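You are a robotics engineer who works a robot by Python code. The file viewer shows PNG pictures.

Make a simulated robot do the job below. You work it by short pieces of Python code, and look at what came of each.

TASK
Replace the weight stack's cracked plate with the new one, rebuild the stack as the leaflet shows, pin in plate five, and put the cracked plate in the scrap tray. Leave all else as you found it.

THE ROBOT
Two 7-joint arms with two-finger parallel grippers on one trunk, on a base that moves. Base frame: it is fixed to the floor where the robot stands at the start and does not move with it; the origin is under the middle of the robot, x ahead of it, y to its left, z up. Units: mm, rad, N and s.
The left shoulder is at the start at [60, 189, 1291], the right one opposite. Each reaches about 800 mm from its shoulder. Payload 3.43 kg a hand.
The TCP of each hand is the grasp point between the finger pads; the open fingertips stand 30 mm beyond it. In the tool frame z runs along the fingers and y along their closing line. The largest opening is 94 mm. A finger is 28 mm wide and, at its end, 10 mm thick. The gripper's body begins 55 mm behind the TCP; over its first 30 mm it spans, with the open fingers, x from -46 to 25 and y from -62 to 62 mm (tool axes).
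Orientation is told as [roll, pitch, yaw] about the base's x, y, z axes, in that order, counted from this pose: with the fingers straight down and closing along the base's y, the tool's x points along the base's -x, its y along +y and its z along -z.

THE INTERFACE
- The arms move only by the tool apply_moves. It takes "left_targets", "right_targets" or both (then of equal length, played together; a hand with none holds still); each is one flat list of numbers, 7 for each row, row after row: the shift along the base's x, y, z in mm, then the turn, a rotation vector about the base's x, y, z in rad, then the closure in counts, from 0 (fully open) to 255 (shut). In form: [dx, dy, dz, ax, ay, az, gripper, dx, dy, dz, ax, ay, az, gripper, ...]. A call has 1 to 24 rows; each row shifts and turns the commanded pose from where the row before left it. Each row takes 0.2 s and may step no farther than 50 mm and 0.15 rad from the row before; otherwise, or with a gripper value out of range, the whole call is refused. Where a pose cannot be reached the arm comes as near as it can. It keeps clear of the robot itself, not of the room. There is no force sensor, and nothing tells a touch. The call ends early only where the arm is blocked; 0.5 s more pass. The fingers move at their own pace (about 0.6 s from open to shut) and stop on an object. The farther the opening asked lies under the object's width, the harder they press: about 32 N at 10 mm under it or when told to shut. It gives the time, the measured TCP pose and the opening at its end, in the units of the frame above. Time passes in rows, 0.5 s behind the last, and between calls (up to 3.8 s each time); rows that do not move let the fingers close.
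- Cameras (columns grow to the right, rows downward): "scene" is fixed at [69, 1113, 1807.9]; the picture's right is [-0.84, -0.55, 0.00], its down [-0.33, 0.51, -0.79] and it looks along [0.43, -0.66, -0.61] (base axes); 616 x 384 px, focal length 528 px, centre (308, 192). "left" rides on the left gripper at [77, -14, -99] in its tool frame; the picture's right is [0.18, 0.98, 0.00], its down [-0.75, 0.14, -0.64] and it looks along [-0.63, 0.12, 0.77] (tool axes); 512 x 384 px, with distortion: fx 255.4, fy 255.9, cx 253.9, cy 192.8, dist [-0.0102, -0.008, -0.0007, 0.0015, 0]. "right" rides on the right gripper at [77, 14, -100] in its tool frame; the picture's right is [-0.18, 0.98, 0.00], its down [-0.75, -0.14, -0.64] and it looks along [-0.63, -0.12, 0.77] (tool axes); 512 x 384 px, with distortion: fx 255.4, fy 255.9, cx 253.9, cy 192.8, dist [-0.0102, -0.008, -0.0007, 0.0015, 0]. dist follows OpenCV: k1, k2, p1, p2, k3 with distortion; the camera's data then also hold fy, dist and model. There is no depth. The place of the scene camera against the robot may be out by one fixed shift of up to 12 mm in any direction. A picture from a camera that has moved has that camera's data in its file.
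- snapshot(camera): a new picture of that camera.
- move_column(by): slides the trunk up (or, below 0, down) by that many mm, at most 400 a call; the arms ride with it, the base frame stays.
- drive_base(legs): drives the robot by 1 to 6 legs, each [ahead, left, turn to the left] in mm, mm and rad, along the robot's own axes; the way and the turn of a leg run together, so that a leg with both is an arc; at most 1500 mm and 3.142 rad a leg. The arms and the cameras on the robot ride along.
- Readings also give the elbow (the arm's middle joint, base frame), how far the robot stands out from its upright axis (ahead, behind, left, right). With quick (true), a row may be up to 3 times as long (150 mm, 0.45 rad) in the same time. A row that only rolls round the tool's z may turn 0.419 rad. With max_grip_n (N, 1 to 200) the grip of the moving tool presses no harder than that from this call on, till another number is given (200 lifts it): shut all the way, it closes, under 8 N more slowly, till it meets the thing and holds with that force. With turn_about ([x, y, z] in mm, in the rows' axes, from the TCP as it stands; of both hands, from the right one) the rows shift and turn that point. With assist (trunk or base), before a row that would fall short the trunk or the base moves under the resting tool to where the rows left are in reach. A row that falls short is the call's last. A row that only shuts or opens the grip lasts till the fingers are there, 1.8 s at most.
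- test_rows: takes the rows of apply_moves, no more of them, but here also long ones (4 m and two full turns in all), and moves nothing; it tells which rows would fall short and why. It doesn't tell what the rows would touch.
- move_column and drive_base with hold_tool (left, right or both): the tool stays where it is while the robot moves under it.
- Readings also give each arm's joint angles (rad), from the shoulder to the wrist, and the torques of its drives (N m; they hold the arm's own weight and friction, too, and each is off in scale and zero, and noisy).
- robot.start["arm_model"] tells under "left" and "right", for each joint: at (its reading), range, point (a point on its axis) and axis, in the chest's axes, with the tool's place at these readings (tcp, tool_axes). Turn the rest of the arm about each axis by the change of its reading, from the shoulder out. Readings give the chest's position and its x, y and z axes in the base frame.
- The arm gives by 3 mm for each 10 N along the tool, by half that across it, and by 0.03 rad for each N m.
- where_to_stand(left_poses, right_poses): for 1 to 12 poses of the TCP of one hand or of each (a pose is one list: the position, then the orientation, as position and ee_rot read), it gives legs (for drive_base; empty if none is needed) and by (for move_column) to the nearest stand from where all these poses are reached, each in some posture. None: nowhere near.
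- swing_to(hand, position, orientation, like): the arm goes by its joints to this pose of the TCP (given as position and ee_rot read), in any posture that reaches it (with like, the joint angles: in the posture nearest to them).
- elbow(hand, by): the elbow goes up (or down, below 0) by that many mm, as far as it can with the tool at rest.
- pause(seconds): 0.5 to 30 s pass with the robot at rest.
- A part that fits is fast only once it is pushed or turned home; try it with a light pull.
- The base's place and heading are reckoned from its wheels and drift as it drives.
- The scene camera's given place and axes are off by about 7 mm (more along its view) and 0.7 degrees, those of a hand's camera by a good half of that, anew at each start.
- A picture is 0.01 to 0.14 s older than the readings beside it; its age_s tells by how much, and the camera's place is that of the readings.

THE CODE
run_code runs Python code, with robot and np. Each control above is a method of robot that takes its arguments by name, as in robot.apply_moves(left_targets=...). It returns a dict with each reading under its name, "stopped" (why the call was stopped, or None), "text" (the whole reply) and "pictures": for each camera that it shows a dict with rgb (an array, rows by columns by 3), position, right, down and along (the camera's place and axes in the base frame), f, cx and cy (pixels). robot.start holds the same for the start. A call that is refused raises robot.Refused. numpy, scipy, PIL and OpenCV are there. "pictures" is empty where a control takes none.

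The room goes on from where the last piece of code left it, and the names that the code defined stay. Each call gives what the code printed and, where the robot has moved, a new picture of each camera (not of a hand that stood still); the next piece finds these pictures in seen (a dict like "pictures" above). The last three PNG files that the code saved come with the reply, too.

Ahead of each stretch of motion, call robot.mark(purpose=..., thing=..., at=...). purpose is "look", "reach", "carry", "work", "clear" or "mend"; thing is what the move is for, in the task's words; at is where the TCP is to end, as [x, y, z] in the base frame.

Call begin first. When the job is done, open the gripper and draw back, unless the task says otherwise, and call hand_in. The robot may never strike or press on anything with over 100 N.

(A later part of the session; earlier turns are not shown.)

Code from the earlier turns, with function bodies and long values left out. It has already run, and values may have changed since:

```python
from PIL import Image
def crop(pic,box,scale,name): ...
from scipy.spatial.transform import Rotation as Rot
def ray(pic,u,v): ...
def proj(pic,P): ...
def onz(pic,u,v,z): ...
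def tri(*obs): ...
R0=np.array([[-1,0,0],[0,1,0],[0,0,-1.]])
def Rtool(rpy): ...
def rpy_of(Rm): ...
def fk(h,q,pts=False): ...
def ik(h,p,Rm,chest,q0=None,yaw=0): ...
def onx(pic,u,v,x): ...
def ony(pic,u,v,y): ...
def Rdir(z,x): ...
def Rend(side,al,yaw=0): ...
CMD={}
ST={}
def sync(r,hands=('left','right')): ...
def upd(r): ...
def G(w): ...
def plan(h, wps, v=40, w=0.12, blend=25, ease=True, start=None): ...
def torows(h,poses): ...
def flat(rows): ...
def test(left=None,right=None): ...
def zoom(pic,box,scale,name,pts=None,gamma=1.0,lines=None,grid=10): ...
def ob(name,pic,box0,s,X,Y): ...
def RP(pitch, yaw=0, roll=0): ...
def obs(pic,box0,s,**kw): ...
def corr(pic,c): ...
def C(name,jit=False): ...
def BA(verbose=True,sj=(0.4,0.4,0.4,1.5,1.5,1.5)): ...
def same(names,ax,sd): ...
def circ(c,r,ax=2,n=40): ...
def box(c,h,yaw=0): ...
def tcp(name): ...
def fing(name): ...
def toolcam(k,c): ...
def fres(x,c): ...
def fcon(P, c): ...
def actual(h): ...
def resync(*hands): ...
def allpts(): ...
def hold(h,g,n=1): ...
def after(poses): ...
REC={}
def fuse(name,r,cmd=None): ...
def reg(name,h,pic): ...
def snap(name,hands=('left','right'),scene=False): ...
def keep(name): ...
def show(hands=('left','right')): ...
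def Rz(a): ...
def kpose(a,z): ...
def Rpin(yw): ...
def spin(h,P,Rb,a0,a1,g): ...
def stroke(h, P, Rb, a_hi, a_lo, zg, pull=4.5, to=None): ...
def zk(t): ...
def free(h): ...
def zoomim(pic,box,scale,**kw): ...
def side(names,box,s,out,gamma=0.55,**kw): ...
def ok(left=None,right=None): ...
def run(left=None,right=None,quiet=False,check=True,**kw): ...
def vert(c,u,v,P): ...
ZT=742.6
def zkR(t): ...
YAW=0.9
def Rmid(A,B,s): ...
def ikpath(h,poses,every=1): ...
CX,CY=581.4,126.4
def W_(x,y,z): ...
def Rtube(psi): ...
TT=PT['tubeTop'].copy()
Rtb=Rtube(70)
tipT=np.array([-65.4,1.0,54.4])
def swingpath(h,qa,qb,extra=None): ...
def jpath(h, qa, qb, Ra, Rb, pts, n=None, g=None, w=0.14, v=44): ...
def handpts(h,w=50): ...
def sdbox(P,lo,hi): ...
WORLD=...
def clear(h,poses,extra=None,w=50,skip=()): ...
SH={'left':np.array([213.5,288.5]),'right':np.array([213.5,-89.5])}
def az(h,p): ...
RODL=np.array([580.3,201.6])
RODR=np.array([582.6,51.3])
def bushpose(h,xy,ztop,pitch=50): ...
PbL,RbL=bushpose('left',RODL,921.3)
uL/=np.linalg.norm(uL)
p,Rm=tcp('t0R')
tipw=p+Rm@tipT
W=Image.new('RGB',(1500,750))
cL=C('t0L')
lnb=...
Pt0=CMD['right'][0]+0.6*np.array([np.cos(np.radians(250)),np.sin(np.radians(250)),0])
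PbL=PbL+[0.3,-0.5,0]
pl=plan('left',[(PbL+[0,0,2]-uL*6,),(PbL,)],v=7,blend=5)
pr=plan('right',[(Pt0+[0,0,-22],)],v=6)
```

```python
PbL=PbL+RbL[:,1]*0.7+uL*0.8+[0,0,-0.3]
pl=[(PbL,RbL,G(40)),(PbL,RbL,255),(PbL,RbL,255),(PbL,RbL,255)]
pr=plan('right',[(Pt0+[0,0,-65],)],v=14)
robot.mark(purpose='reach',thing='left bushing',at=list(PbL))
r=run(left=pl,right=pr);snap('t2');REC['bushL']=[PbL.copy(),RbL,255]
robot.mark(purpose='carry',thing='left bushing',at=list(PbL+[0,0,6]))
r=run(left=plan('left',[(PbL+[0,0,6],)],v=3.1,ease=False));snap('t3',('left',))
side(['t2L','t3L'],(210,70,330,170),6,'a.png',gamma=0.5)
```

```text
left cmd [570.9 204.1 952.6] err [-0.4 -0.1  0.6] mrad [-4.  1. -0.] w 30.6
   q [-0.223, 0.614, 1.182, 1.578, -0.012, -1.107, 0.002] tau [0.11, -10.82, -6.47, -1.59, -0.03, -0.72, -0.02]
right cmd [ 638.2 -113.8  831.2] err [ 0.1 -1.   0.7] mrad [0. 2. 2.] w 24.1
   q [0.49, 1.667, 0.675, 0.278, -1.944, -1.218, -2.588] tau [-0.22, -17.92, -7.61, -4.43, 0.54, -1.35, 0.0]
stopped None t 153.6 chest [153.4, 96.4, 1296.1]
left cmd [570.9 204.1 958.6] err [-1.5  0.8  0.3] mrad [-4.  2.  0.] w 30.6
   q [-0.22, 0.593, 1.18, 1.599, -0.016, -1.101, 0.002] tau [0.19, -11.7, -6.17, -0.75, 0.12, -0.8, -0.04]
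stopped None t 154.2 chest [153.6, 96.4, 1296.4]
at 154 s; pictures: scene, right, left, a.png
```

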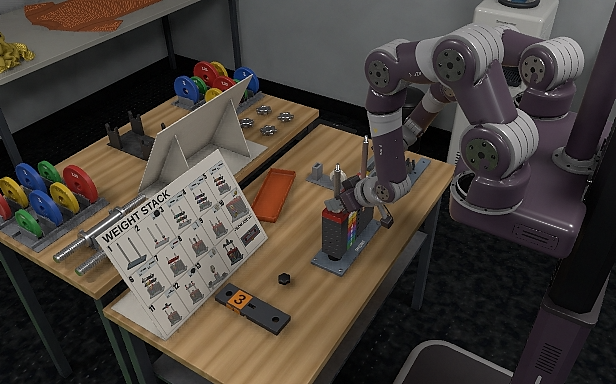

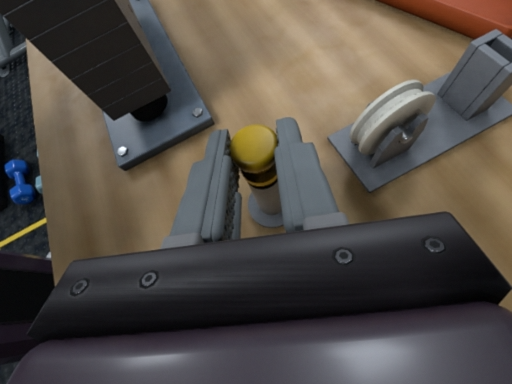

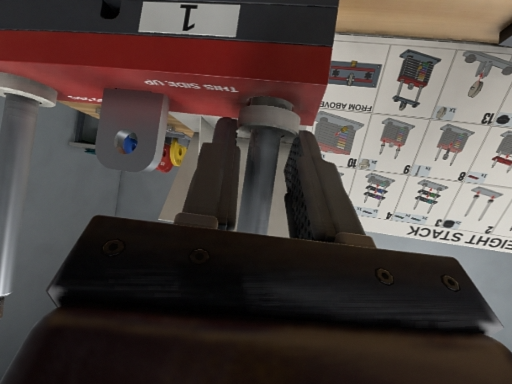

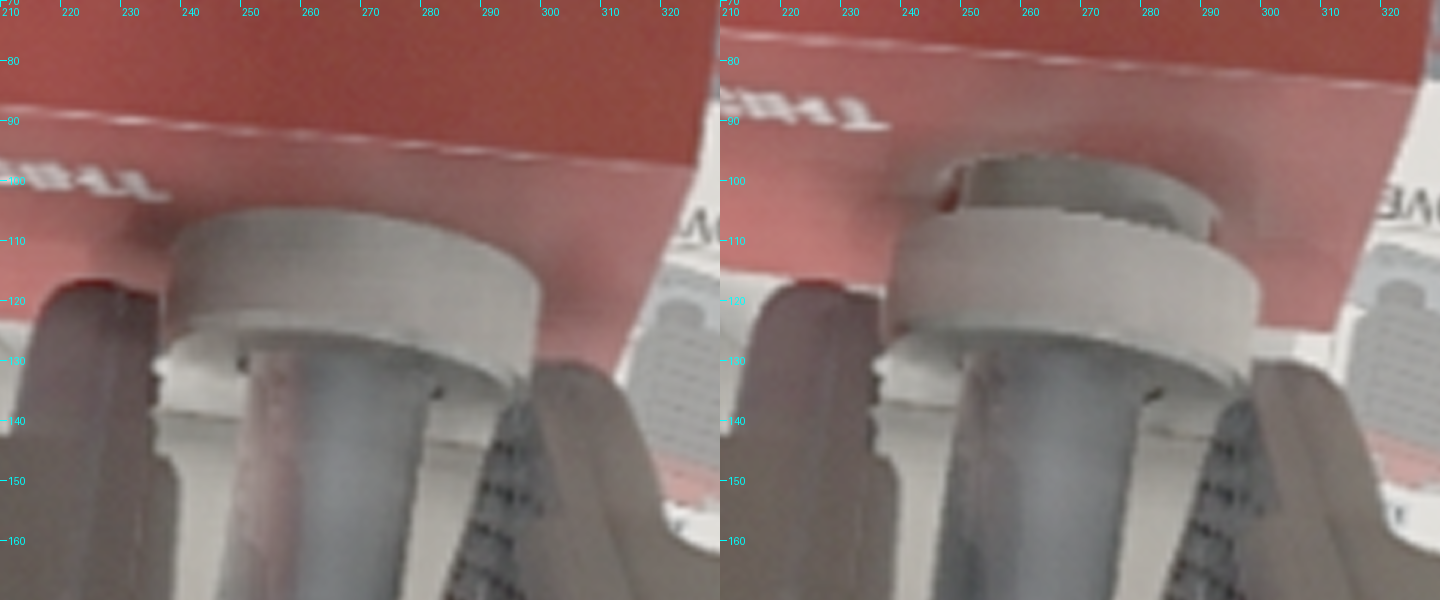

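```python
Ptube=Pt0+[0,0,-66.3];REC['pinTube']=[Ptube.copy(),Rtb,255]
pr=[(Ptube,Rtb,255),(Ptube,Rtb,G(34)),(Ptube,Rtb,G(48)),(Ptube,Rtb,G(48))]
pr+=plan('right',[(Ptube-Rtb[:,2]*35+[0,0,25],)],v=18,start=after(pr))
pl=plan('left',[(PbL+[0,0,172],)],v=22)
robot.mark(purpose='carry',thing='left bushing',at=list(PbL+[0,0,172]))
r=run(left=pl,right=pr);snap('t4')
side(['t2L','t4L'],(210,20,330,170),6,'a.png',gamma=0.6)
```

```text
left cmd [ 570.9  204.1 1124.6] err [-1.5 -0.  -0.9] mrad [-3.  1.  0.] w 30.6
   q [-0.222, -0.026, 0.979, 2.079, -0.017, -0.761, 0.009] tau [0.0, -7.66, -7.71, -2.89, 0.01, -0.87, -0.04]
right cmd [ 627.7 -142.8  871.4] err [ 0.9  1.  -0.2] mrad [3. 6. 3.] w 48.2
   q [0.56, 1.457, 0.817, 0.361, -1.998, -1.246, -2.613] tau [0.19, -16.32, -7.68, -4.04, 0.4, -1.42, 0.02]
stopped None t 156.4 chest [152.9, 98.1, 1300.0]
at 156 s; pictures: scene, right, left, a.png
```

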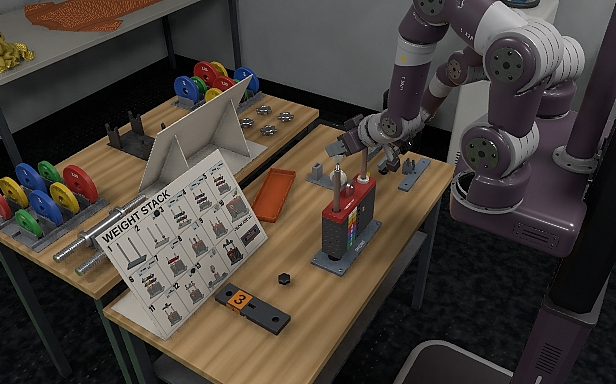

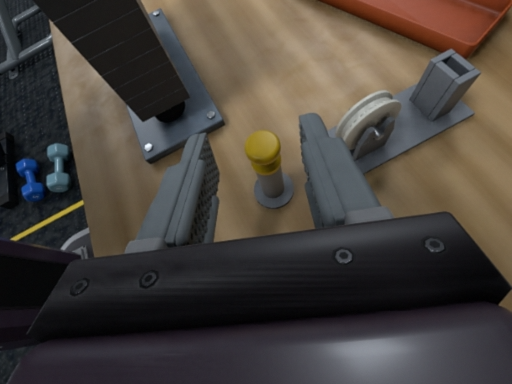

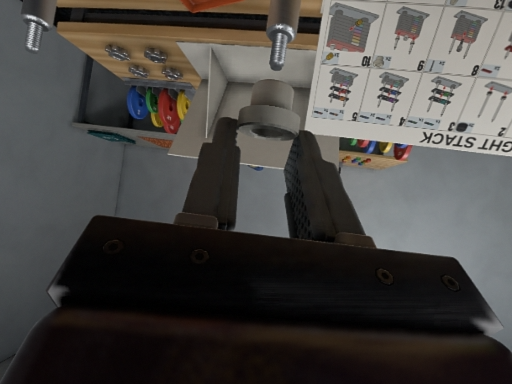

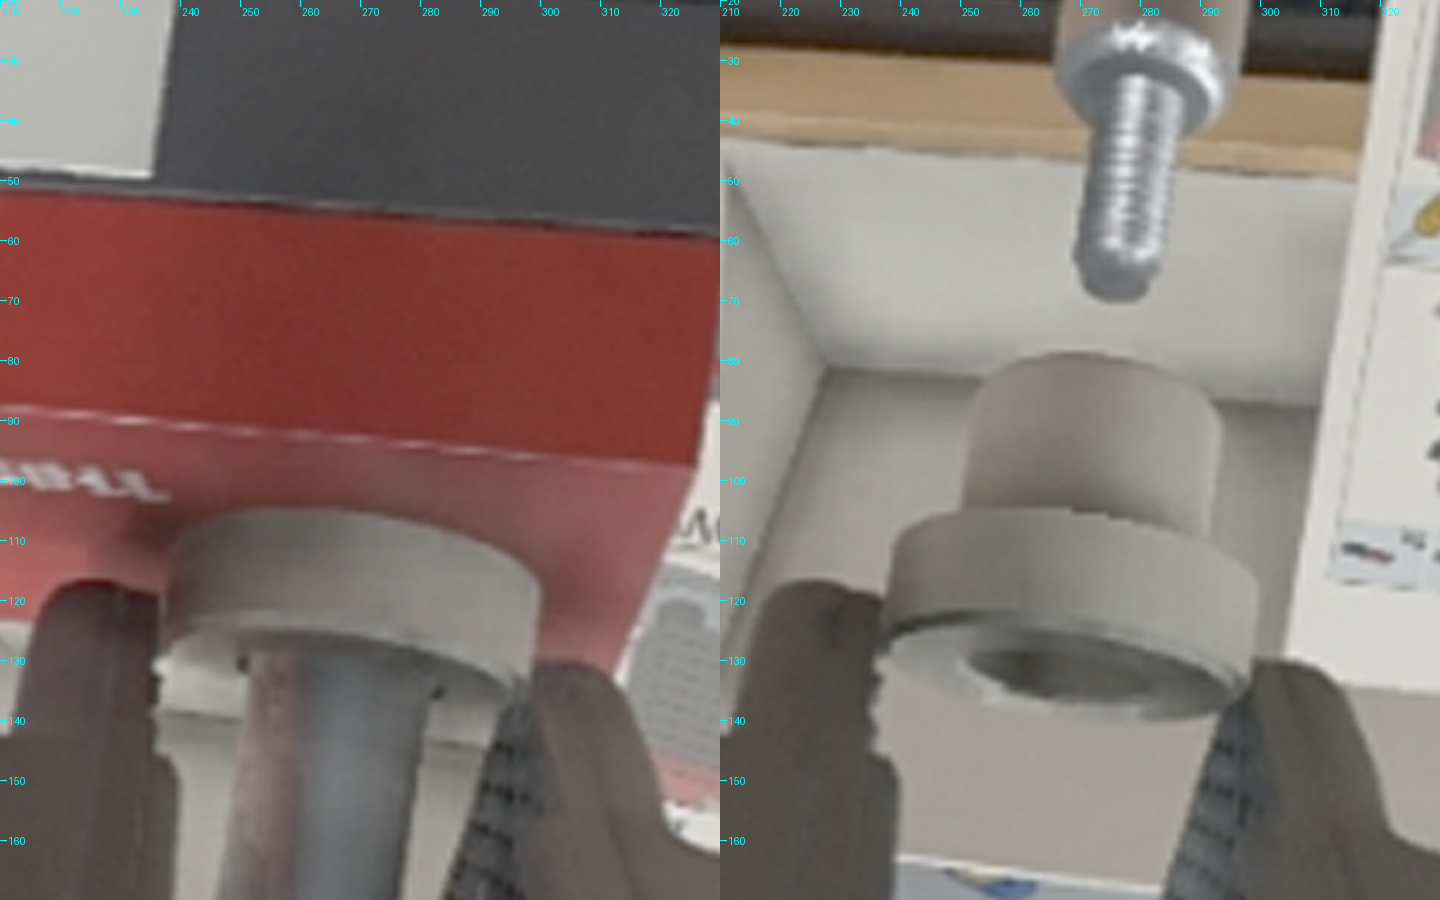

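```python
p,Rm=tcp('t4L');p2,R2=tcp('t2L');bc=p+Rm@(R2.T@(np.r_[RODL,921.3]-p2))
lb=[circ(bc,16),circ(bc+[0,0,8],16),circ(bc+[0,0,-15],11),circ(np.r_[RODL,1050],8),circ(np.r_[RODL,1067],3.2)]
zoom(C('t4L'),(220,10,320,150),7,'a.png',gamma=0.6,lines=lb)
WORLD['pin']=([631,-111,801],[659,-83,830])
PbR,RbR=bushpose('right',RODR,921.3);PbR=PbR+[0,0,-1];uR=np.r_[RbR[:2,2],0];uR/=np.linalg.norm(uR)
Ppre=PbR-uR*22+[0,0,11]
ch=np.array(ST['chest position'])
qb,e=ik('right',Ppre,RbR,ch,q0=[-0.36,0.6,1.2,1.55,0,-1.15,0]);print(PbR,qb,e)
c0=CMD['right'][0]
pr=jpath('right',ST['right_joint angles'],qb,Rtb,RbR,[(0,c0),(0.15,[615,-160,925]),(0.45,[560,-150,965]),(0.75,[515,-50,985]),(0.9,PbR-uR*60+[0,0,25]),(1,Ppre)],g=G(56))
print(len(pr));clear('right',pr,w=56)
aT=az('left',[725,340]);RbLt=RP(50,aT)
PbLt=np.r_[725,340,ZT-1.1+15]-RbLt@(R2.T@(np.r_[RODL,921.3]-p2));print(PbLt)
pl=plan('left',[([610,300,1120],RP(50,1)),([700,335,950],RbLt),(PbLt+[0,0,20],)],v=42,blend=60)
clear('left',pl,w=31);print(len(pl),ok(left=pl,right=pr))
```

```text
[572.34  47.39 951.91] [-0.37  0.58  1.2   1.59  0.   -1.1   0.  ] 4.948523608991683e-05
28
clearance {'pin': (34.0, 1), 'plates': (1.9, 28), 'rodR': (17.0, 27), 'stem': (24.5, 28)}
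[714.91 338.89 788.39]
clearance {'rodL': (26.7, 1), 'table': (36.9, 12)}
12 True
at 156 s; pictures: scene, a.png
```

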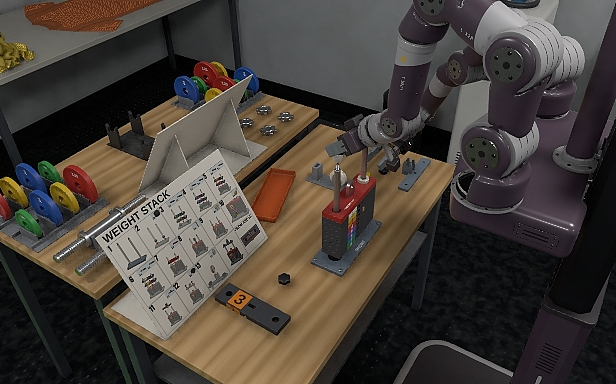

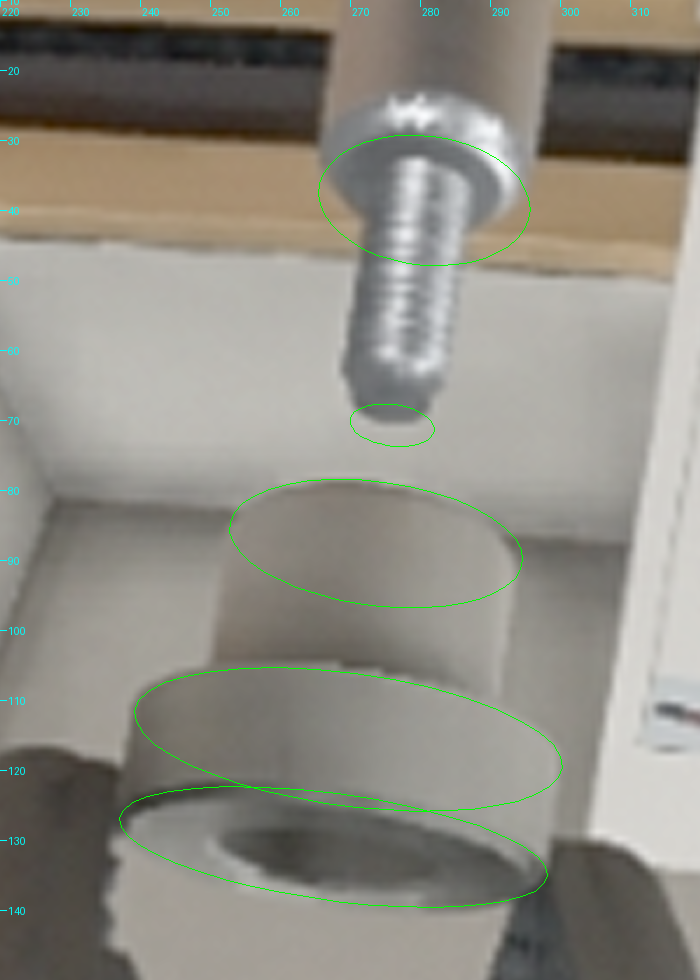

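```python
pl+=plan('left',[(PbLt+[0,0,0.5],)],v=7,start=after(pl))
robot.mark(purpose='carry',thing='left bushing',at=list(PbLt))
r=run(left=pl,right=pr);snap('t5')
lnb=[circ(np.r_[RODL,z],16) for z in(921.3,929.3)]+[circ(np.r_[RODR,z],16) for z in(921.3,929.3)]
zoom(C('t5R'),(170,20,512,320),4,'a.png',gamma=0.55,lines=lnb+[circ(np.r_[RODL,1050],8),circ(np.r_[RODL,1067],3.2)],grid=20)
```

```text
left cmd [714.9 338.9 788.9] err [ 0.2  1.8 -0.8] mrad [-3.  5.  2.] w 30.6
   q [0.103, 1.513, 0.719, 0.716, -0.007, -0.675, 0.005] tau [-0.12, -16.26, -6.64, -2.78, -0.02, -0.83, 0.04]
right cmd [551.8  39.5 962.9] err [ 2.3  1.3 -0.3] mrad [1. 2. 4.] w 56.1
   q [-0.358, 0.628, 1.101, 1.677, -0.009, -1.141, 0.0] tau [0.45, -11.67, -6.49, -0.48, 0.0, -1.41, -0.04]
stopped None t 163.6 chest [154.8, 98.9, 1296.7]
at 164 s; pictures: scene, right, left, a.png
```

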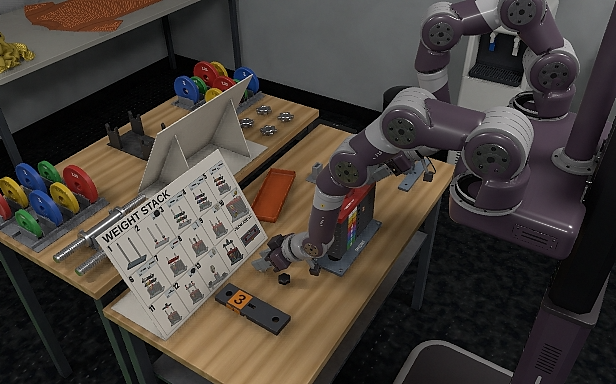

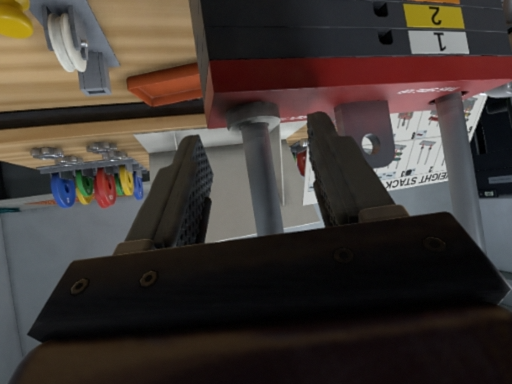

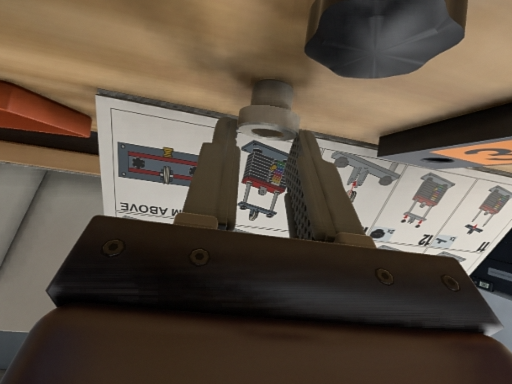

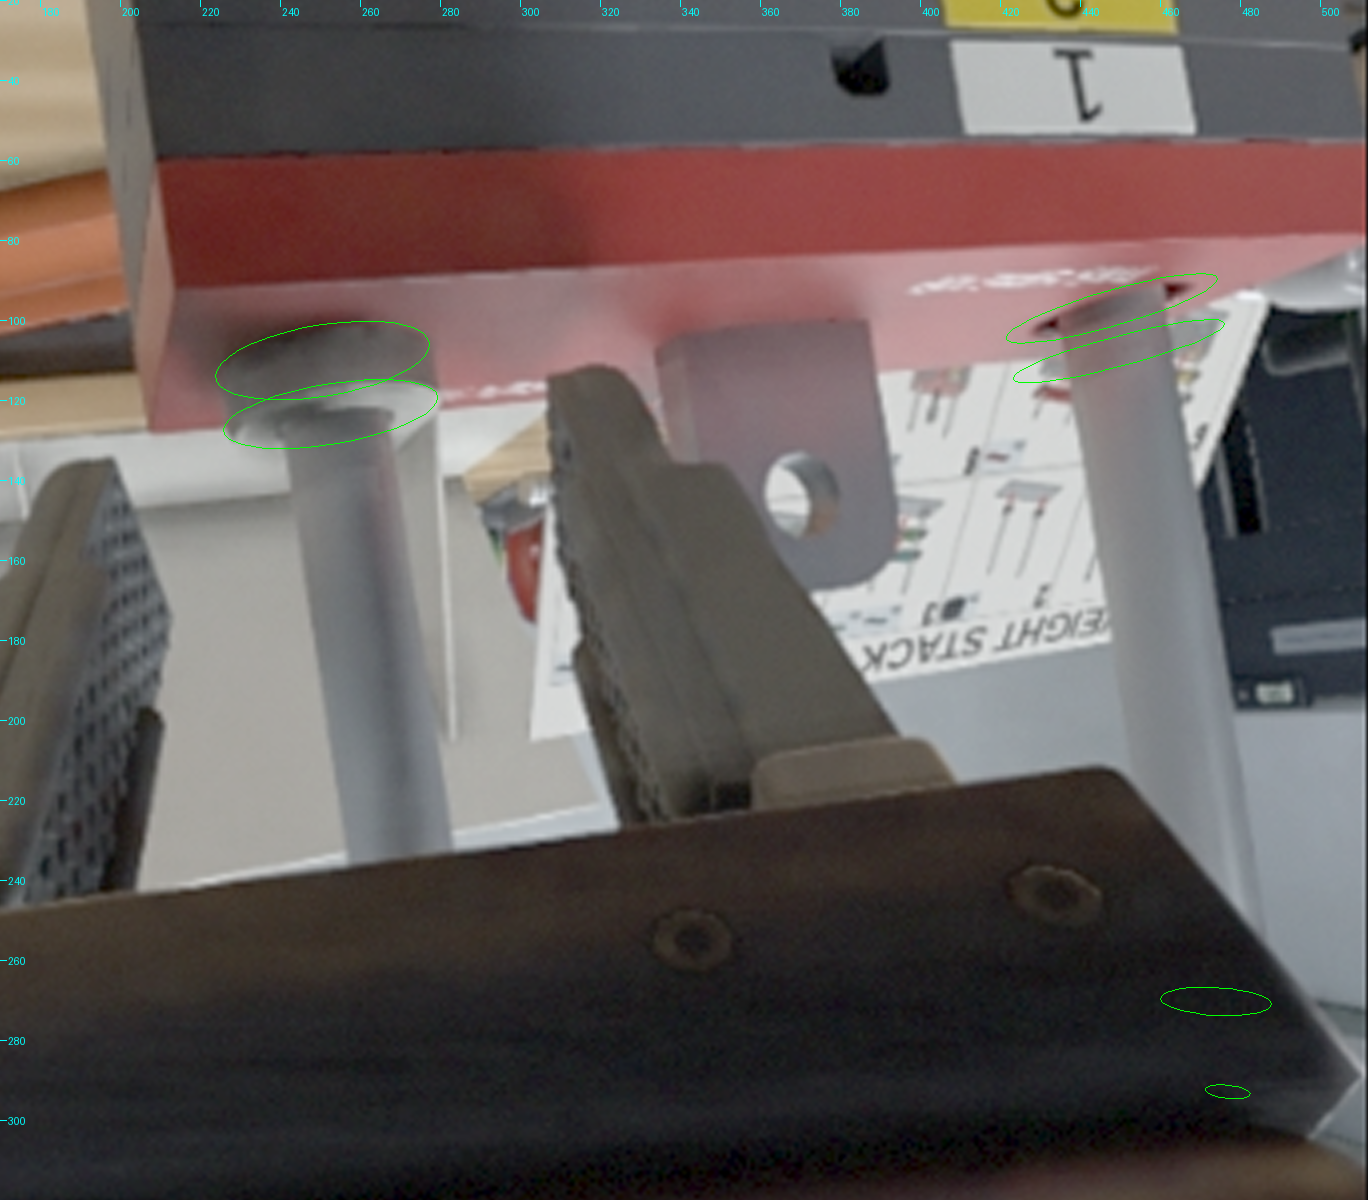

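```python
PbR=PbR+[-0.8,-0.3,0]
pr=plan('right',[(PbR+[0,0,2]-uR*6,),(PbR,)],v=7,blend=5)
pl=[(PbLt+[0,0,-1.0],RbLt,255)]
robot.mark(purpose='reach',thing='right bushing',at=list(PbR))
r=run(left=pl,right=pr);snap('t6')
W=Image.new('RGB',(1500,900));W.paste(zoomim(C('t6R'),(180,70,330,170),6,gamma=0.5,lines=lnb[2:]),(0,0));W.paste(zoomim(C('t6L'),(220,50,320,150),6,gamma=0.55),(900,0));W.save('a.png')
```

```text
left cmd [714.9 338.9 787.4] err [0.2 1.6 0.4] mrad [-2.  3.  2.] w 30.6
   q [0.103, 1.517, 0.717, 0.714, -0.005, -0.675, 0.003] tau [-0.15, -14.24, -6.09, -2.67, -0.06, -0.49, 0.01]
right cmd [571.5  47.1 951.9] err [1.4 1.  0.1] mrad [1. 2. 4.] w 56.1
   q [-0.358, 0.688, 1.066, 1.602, -0.009, -1.087, 0.0] tau [0.22, -13.19, -6.99, -0.39, 0.06, -1.24, 0.0]
stopped None t 164.9 chest [154.5, 98.8, 1296.7]
at 165 s; pictures: scene, right, a.png
```

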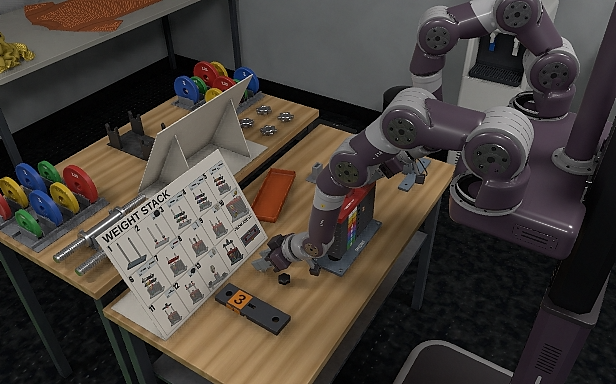

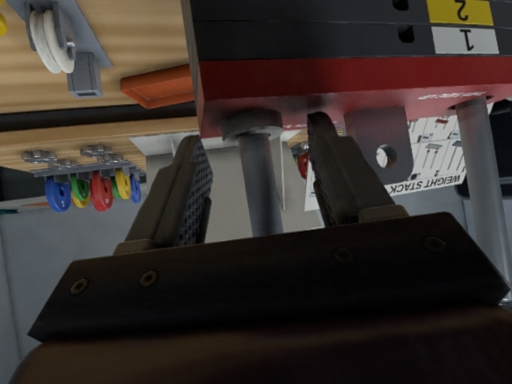

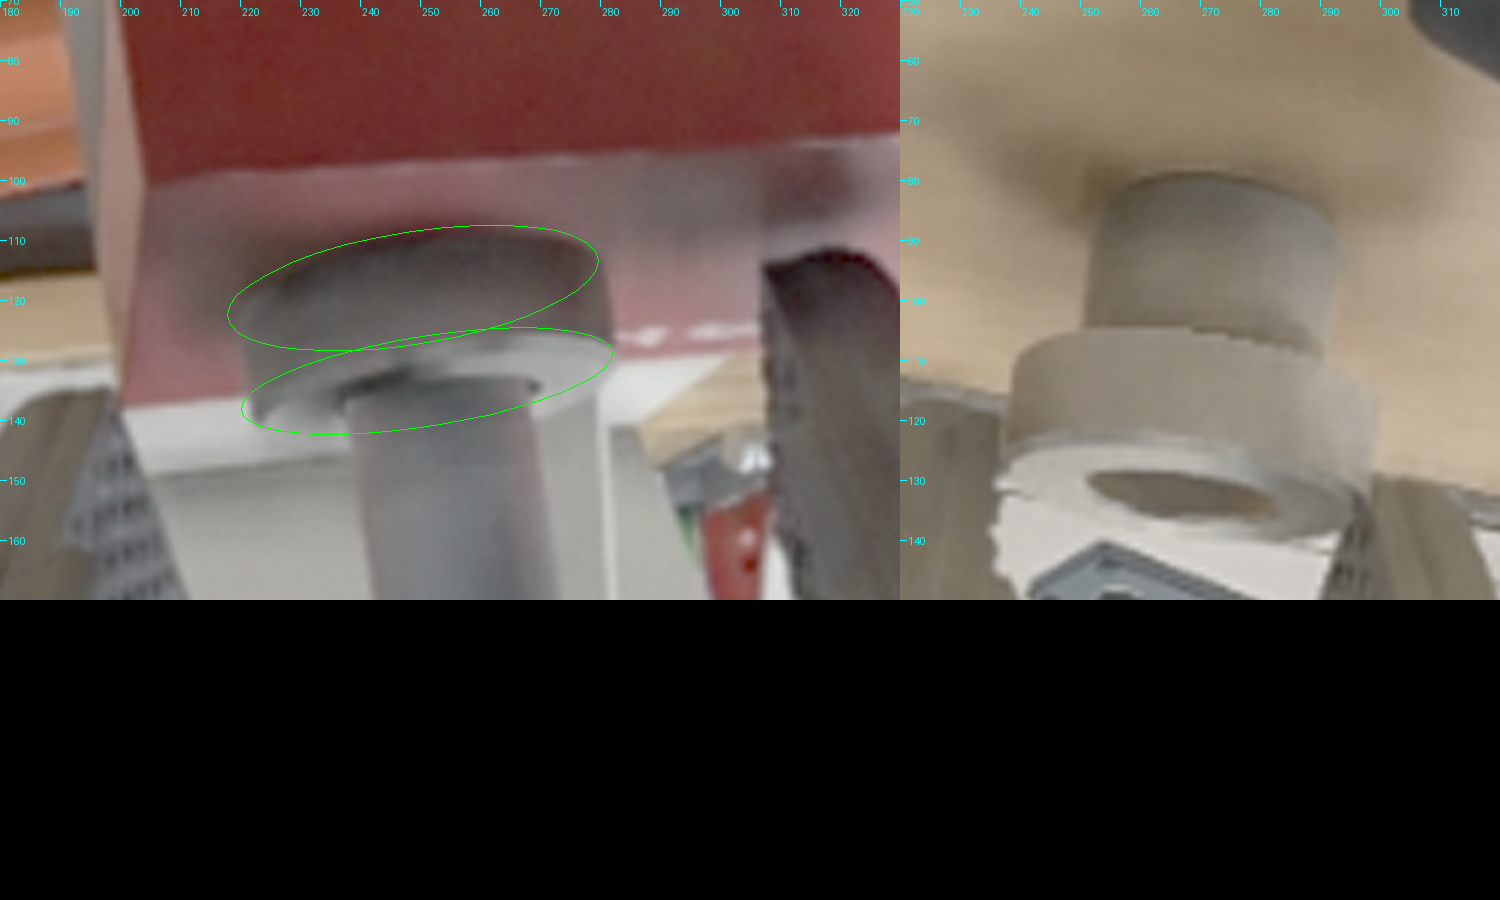

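```python
def Ry(a): return Rot.from_euler('y',a).as_matrix()
def Rplate(h,tilt,yaw=YAW): return Rz(np.radians(yaw))@Ry(-np.radians(tilt))@Rz(-np.pi/2 if h=='left' else np.pi/2)@R0
REC['bushLtab']=[PbLt+[0,0,-0.3],RbLt,255]
P=REC['bushLtab'][0]
pl=[(P+[0,0,-0.3],RbLt,G(40)),(P,RbLt,G(54)),(P,RbLt,G(54))]
pl+=plan('left',[(P+[-8,0,40],),([680,336,930],RP(22,aT)),([640,335,1040],RP(0,aT)),([600,335,1130],Rplate('left',6),G(76))],v=35,w=0.13,blend=30,start=after(pl))
PbR=PbR-RbR[:,1]*1.0
pr=[(PbR,RbR,G(40)),(PbR,RbR,255),(PbR,RbR,255),(PbR,RbR,255)]
robot.mark(purpose='reach',thing='right bushing',at=list(PbR))
r=run(left=pl[:4],right=pr,quiet=True);snap('t7');REC['bushR']=[PbR.copy(),RbR,255];print(ST['right_grip_width'])
pr=plan('right',[(PbR+[0,0,10],)],v=5,ease=False);pr+=plan('right',[(PbR+[0,0,172],)],v=20,start=after(pr))
robot.mark(purpose='carry',thing='right bushing',at=list(PbR+[0,0,172]))
r=run(left=pl[4:],right=pr);snap('t8')
side(['t7R','t8R'],(195,10,315,160),6,'a.png',gamma=0.55)
```

```text
30.5
left cmd [ 600.  335. 1130.] err [-0.2  0.5  0.5] mrad [2. 0. 4.] w 75.4
   q [0.126, 0.286, 0.56, 1.695, 0.017, 0.496, -1.695] tau [0.08, -12.37, -9.08, -3.92, -0.09, -0.05, -0.02]
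right cmd [ 571.9   46.2 1123.9] err [ 1.7 -0.2 -0.2] mrad [0. 4. 2.] w 30.6
   q [-0.351, 0.068, 0.934, 2.028, -0.019, -0.757, 0.005] tau [0.29, -9.74, -8.56, -2.85, 0.08, -1.35, 0.0]
stopped None t 171.8 chest [152.9, 100.1, 1306.9]
at 172 s; pictures: scene, right, left, a.png
```

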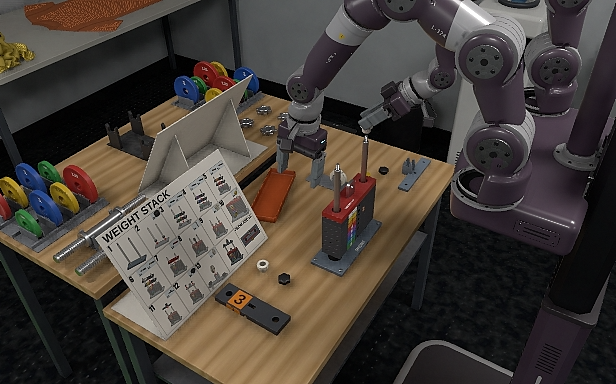

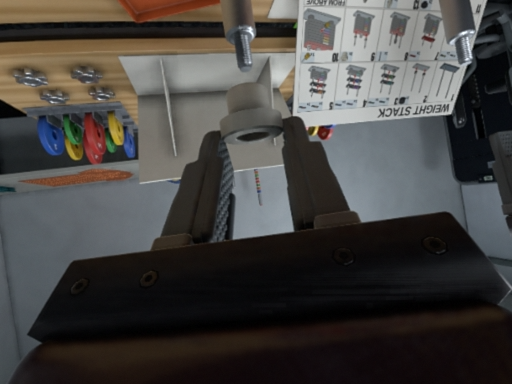

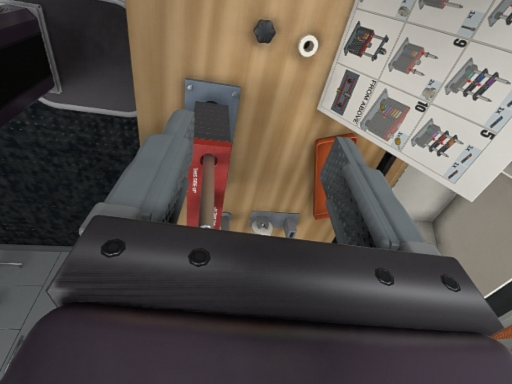

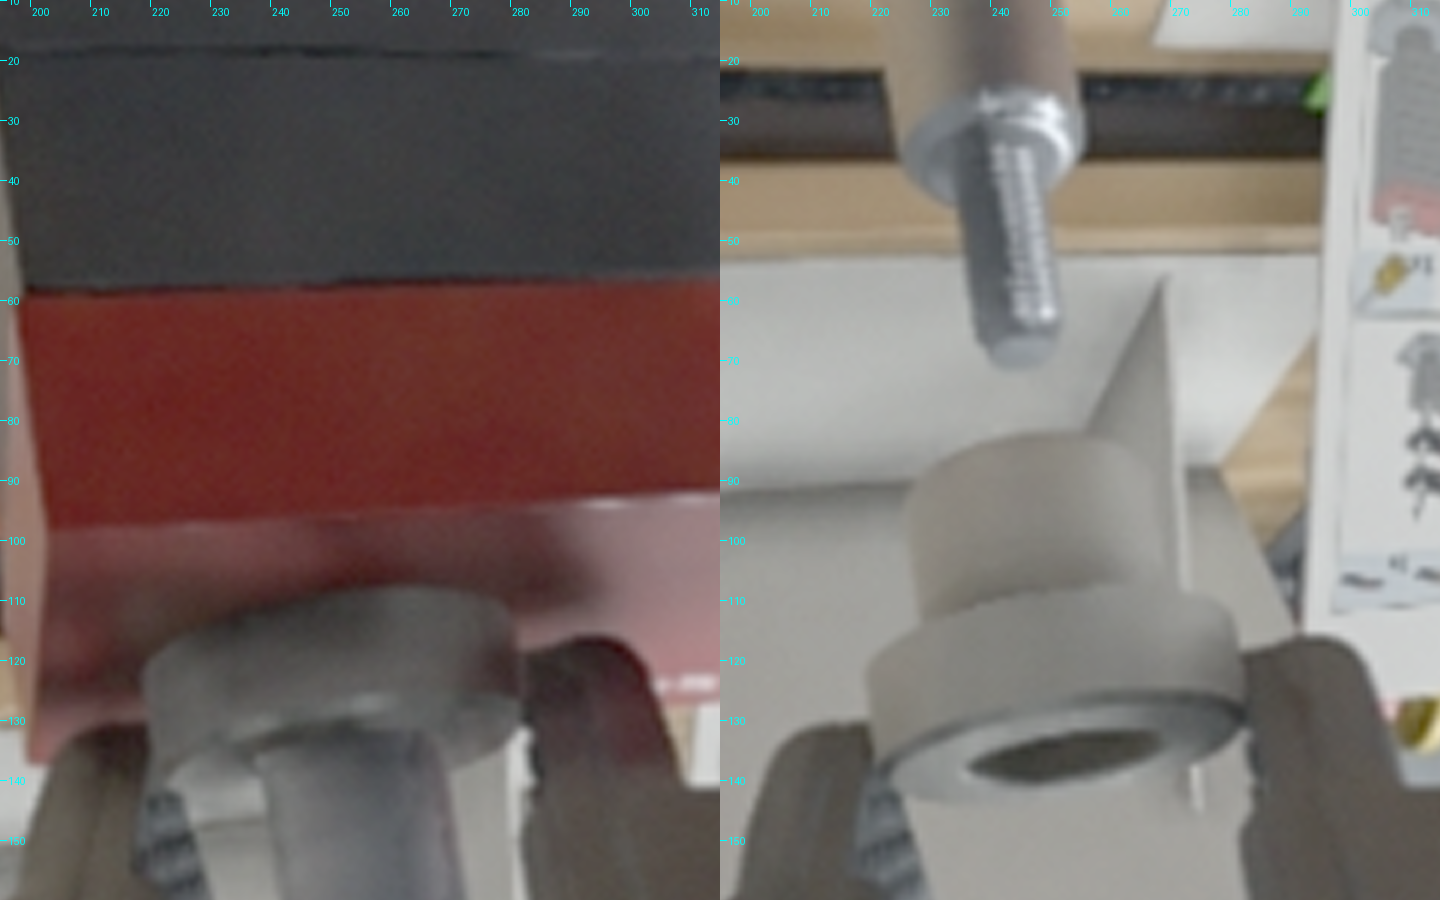

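```python
WORLD['plates']=([552,26,778],[612,228,921.5]);WORLD['bushL']=([709,324,741],[741,356,765])
aR=az('right',[560,-70]);RbRt=RP(50,aR)
PbRt=np.r_[560,-70,0]-10.5*np.array([np.cos(np.radians(aR)),np.sin(np.radians(aR)),0])+[0,0,787.0]
pr=plan('right',[([555,-50,1115],RP(50,6)),(PbRt+[0,0,150],RbRt),(PbRt+[0,0,20],)],v=42,blend=50)
pr+=plan('right',[(PbRt,)],v=7,start=after(pr))
clear('right',pr,w=31)
robot.mark(purpose='carry',thing='right bushing',at=list(PbRt))
r=run(right=pr);snap('t9',('right',))
```

```text
clearance {'rodR': (25.0, 1), 'table': (15.5, 15), 'base': (37.5, 15)}
right cmd [549.5 -70.6 787. ] err [ 1.5 -0.1 -0.3] mrad [ 2.  3. -3.] w 30.6
   q [-0.058, 1.339, 1.152, 0.935, 0.003, -1.154, 0.003] tau [0.23, -12.73, -3.77, -0.02, 0.05, -1.33, 0.02]
stopped None t 175.1 chest [153.8, 99.0, 1299.5]
at 175 s; pictures: scene, right
```

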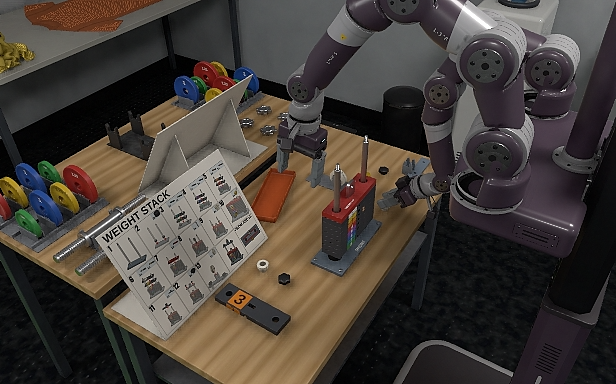

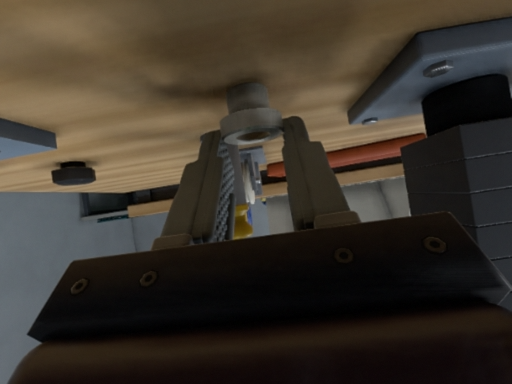

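```python
r=run(right=[(PbRt+[0,0,-1.0],RbRt,255)])
WORLD['bushR']=([544,-86,741],[576,-54,765])
Rsm=RP(22,YAW);Psm=W_(574.6-CX,0,957)
P=PbRt+[0,0,-0.3]
rel=[(P+[0,0,-0.3],RbRt,G(40)),(P,RbRt,G(54)),(P,RbRt,G(54))]
pr=rel+plan('right',[(P+[-8,0,40],),([540,-70,930],RP(20,aR)),([535,-68,1020],RP(0,aR)),([520,40,1075],RP(10,YAW)),(Psm-Rsm[:,2]*110,Rsm),(Psm-Rsm[:,2]*30,)],v=38,w=0.13,blend=35,start=after(rel))
print(len(pr),ok(right=pr));clear('right',pr,w=54,skip=('bushR',));ikpath('right',pr,2)
```

```text
right cmd [549.5 -70.6 786. ] err [ 0.4 -0.4  1. ] mrad [ 1.  3. -4.] w 30.6
   q [-0.059, 1.342, 1.152, 0.934, 0.005, -1.155, 0.003] tau [0.04, -11.9, -3.91, -0.36, 0.09, -1.4, 0.02]
stopped None t 175.6 chest [153.9, 99.0, 1299.5]
20 True
clearance {'base': (26.5, 1), 'table': (14.9, 1), 'rodR': (17.0, 20), 'rodL': (17.1, 20), 'stem': (10.5, 20), 'plates': (30.3, 20)}
1 [550. -71. 786.] [-0.06  1.35  1.15  0.93  0.   -1.16  0.  ] 0.0 cam [410. -64. 789.]
3 [550. -71. 787.] [-0.06  1.35  1.15  0.93  0.   -1.16  0.  ] 0.0 cam [410. -64. 790.]
5 [541. -71. 836.] [-0.06  1.07  1.24  1.16  0.01 -1.15  0.  ] 0.0 cam [402. -64. 846.]
7 [541. -70. 886.] [-0.06  0.75  1.16  1.46  0.01 -0.81  0.  ] 0.0 cam [408. -63. 930.]
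9 [539. -70. 939.] [-0.06  0.54  1.    1.65  0.01 -0.37 -0.  ] 0.0 cam [ 422.  -62. 1015.]
11 [ 536.  -67. 1002.] [-0.07  0.41  0.82  1.72 -0.01  0.12  0.03] 0.0 cam [ 441.  -58. 1105.]
13 [ 528.  -20. 1044.] [-0.23  0.28  0.79  1.79 -0.08  0.21  0.27] 0.0 cam [ 432.   -9. 1146.]
15 [ 523.   46. 1070.] [-0.46  0.09  0.95  1.71 -0.36  0.23  0.79] 0.0 cam [ 416.   59. 1160.]
17 [ 533.  113. 1057.] [-0.68 -0.05  1.37  1.3  -0.77  0.32  1.38] 0.0 cam [ 413.  125. 1127.]
19 [558. 126. 998.] [-0.68  0.18  1.46  1.   -0.9   0.3   1.5 ] 0.0 cam [ 436.  139. 1066.]
at 176 s; pictures: scene
```

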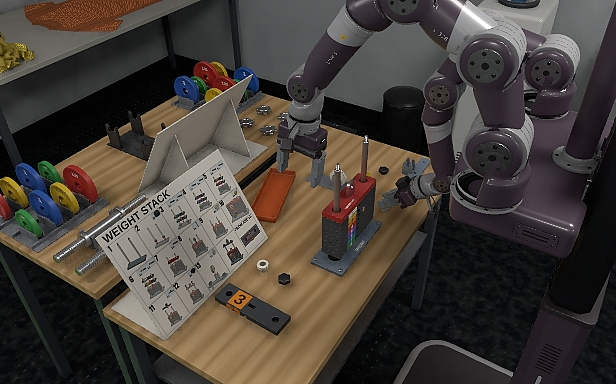

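```python
REC['bushRtab']=[P.copy(),RbRt,255]
robot.mark(purpose='reach',thing='stem',at=list(Psm))
r=run(right=pr);snap('s0',('right',))
lst=box(W_(0,0,942.5),np.array([4.5,16,21]),np.radians(YAW))
zoom(C('s0R'),(170,40,350,220),7,'a.png',gamma=0.55,lines=lst)
zoom(C('s0R'),(0,0,512,240),2.8,'b.png',gamma=0.6,pts=allpts(),lines=[circ(np.r_[RODL,921.3],12),circ(np.r_[RODR,921.3],12)],grid=20)
```

```text
right cmd [563.4 126.1 984.8] err [0.4 0.8 2.1] mrad [-1. -0. -2.] w 53.7
   q [-0.667, 0.239, 1.445, 0.976, -0.948, 0.286, 1.546] tau [0.57, -13.03, -9.8, -4.94, -0.08, -0.21, 0.02]
stopped None t 180.5 chest [153.9, 100.4, 1300.3]
at 181 s; pictures: scene, right, a.png, b.png
```

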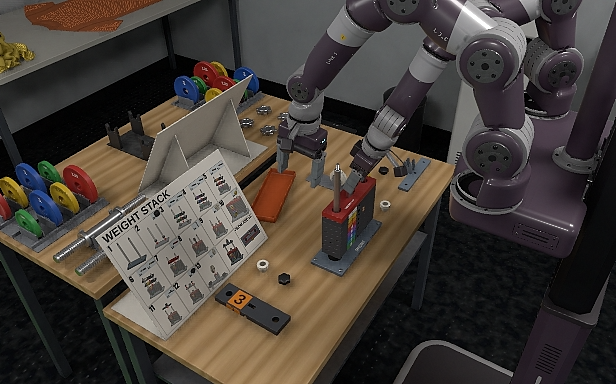

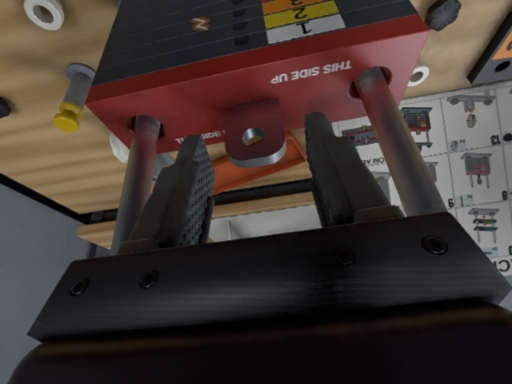

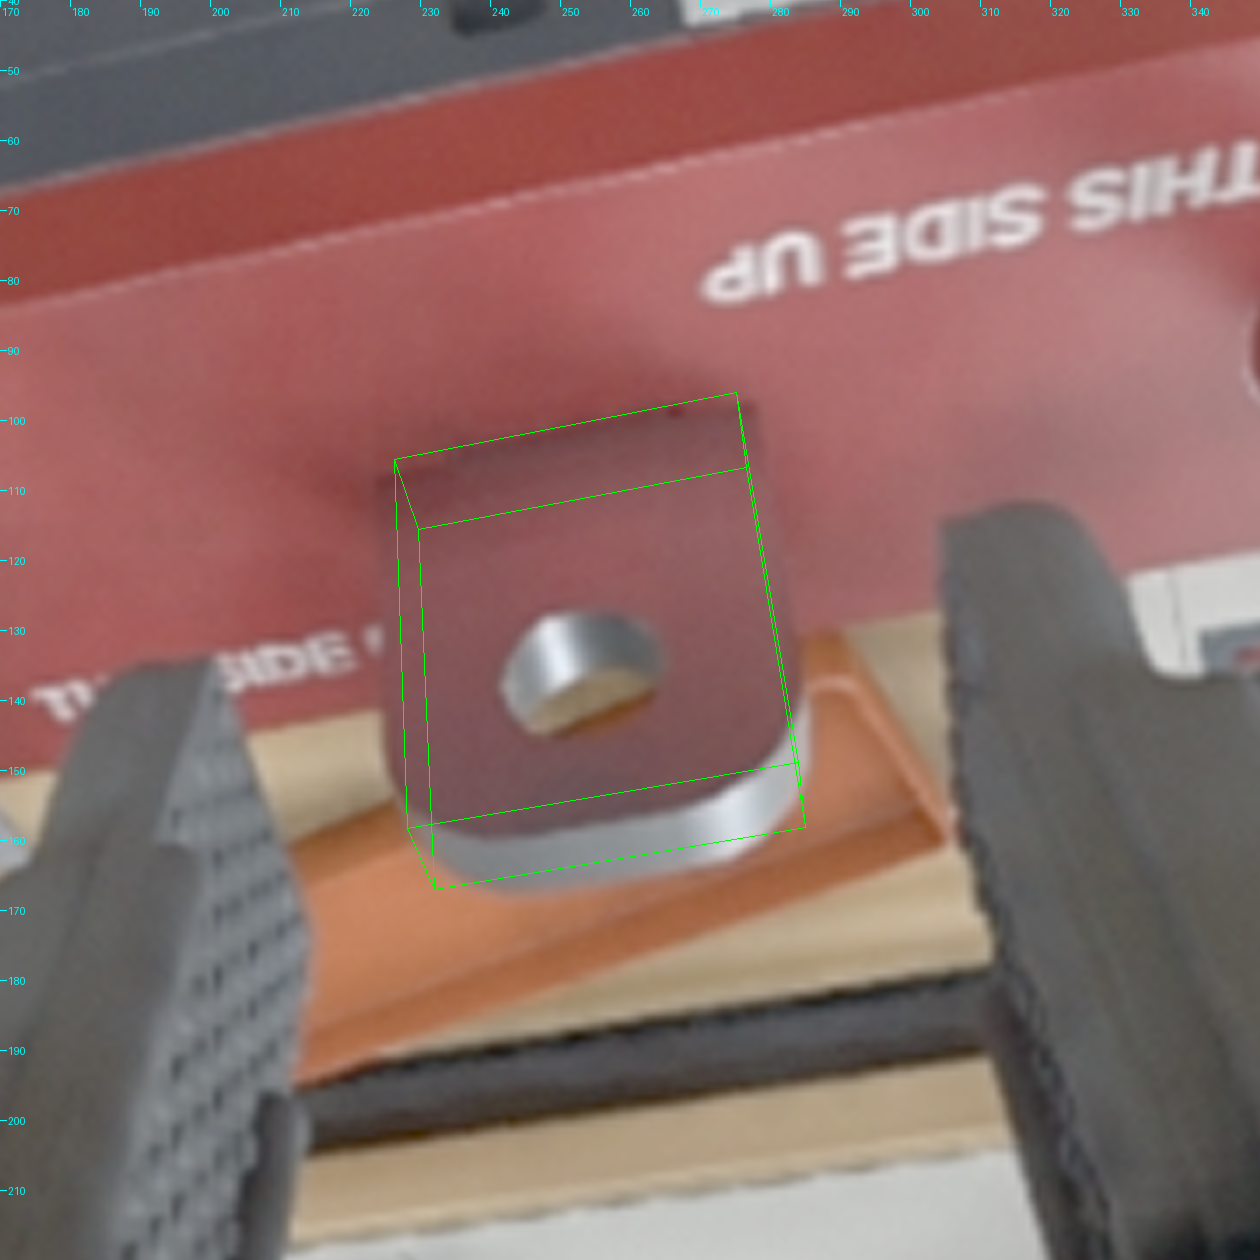

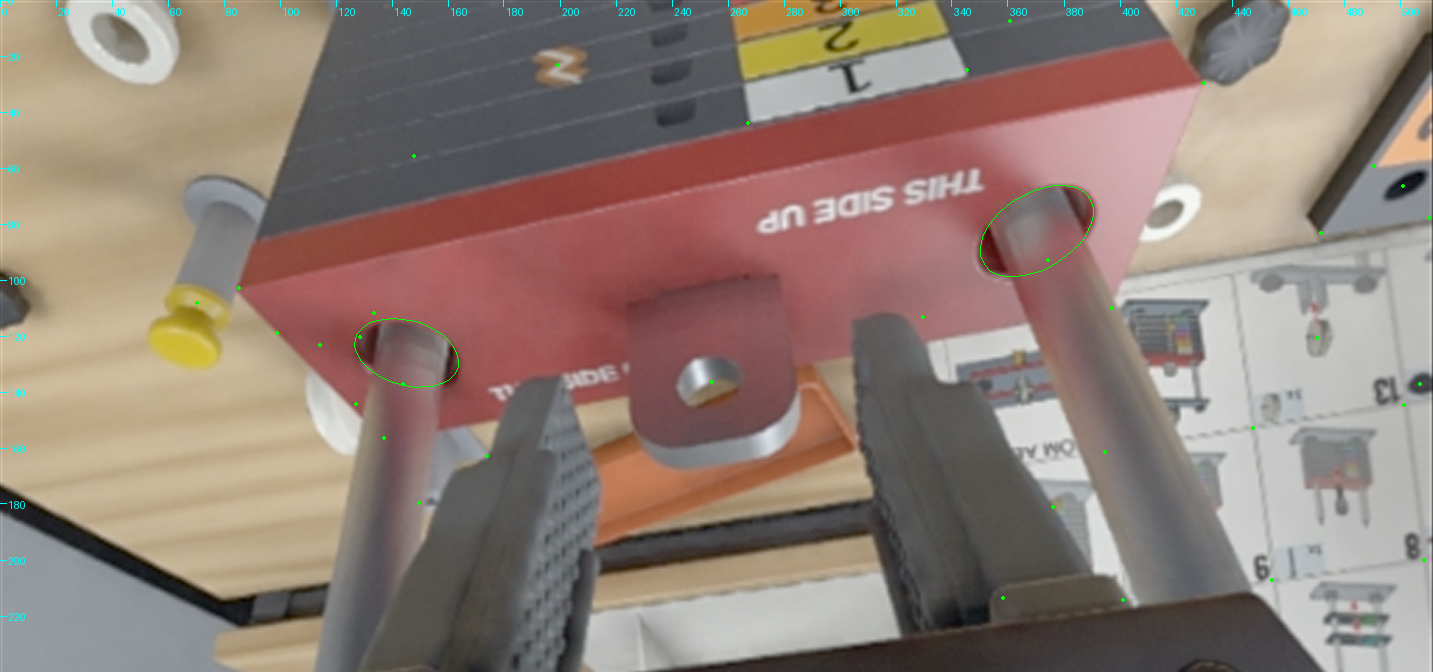

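```python
Psm=Psm+[-0.2,-0.5,-1.2]
pr=plan('right',[(Psm,)],v=12)+[(Psm,Rsm,255)]*2
r=run(right=pr);snap('s1',('right',));REC['stem']=[Psm.copy(),Rsm,255]
robot.mark(purpose='carry',thing='stem',at=list(Psm+[0,0,165]))
r=run(right=plan('right',[(Psm+[0,0,10],)],v=5,ease=False));snap('s2',('right',))
e=tcp('s2R')[0][2]-CMD['right'][0][2]
if e>-3:
    r=run(right=plan('right',[(Psm+[0,0,165],)],v=24));snap('s3',scene=True)
    side(['s1R','s3R'],(190,0,320,190),5.5,'a.png',gamma=0.55)
```

```text
right cmd [574.4 125.8 955.8] err [1.8 0.  0.9] mrad [-1. -0. -2.] w 39.8
   q [-0.644, 0.361, 1.436, 0.871, -0.969, 0.272, 1.546] tau [0.09, -13.73, -9.5, -4.93, -0.08, -0.11, 0.05]
stopped None t 182.4 chest [154.2, 100.3, 1293.6]
right cmd [574.4 125.8 965.8] err [1.7 0.6 0.6] mrad [ 2.  0. -1.] w 39.8
   q [-0.641, 0.323, 1.424, 0.915, -0.951, 0.272, 1.527] tau [0.32, -14.15, -10.19, -5.2, -0.11, 0.35, -0.04]
stopped None t 183.5 chest [154.5, 100.5, 1293.6]
right cmd [ 574.4  125.8 1120.8] err [ 1.2 -0.2 -1.8] mrad [-3.  3. -1.] w 39.8
   q [-0.642, 0.023, 1.038, 1.4, -0.565, 0.426, 1.115] tau [0.46, -13.2, -11.78, -5.99, -0.05, -0.32, -0.06]
stopped None t 185.6 chest [154.3, 100.3, 1293.6]
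at 186 s; pictures: scene, right, a.png
```

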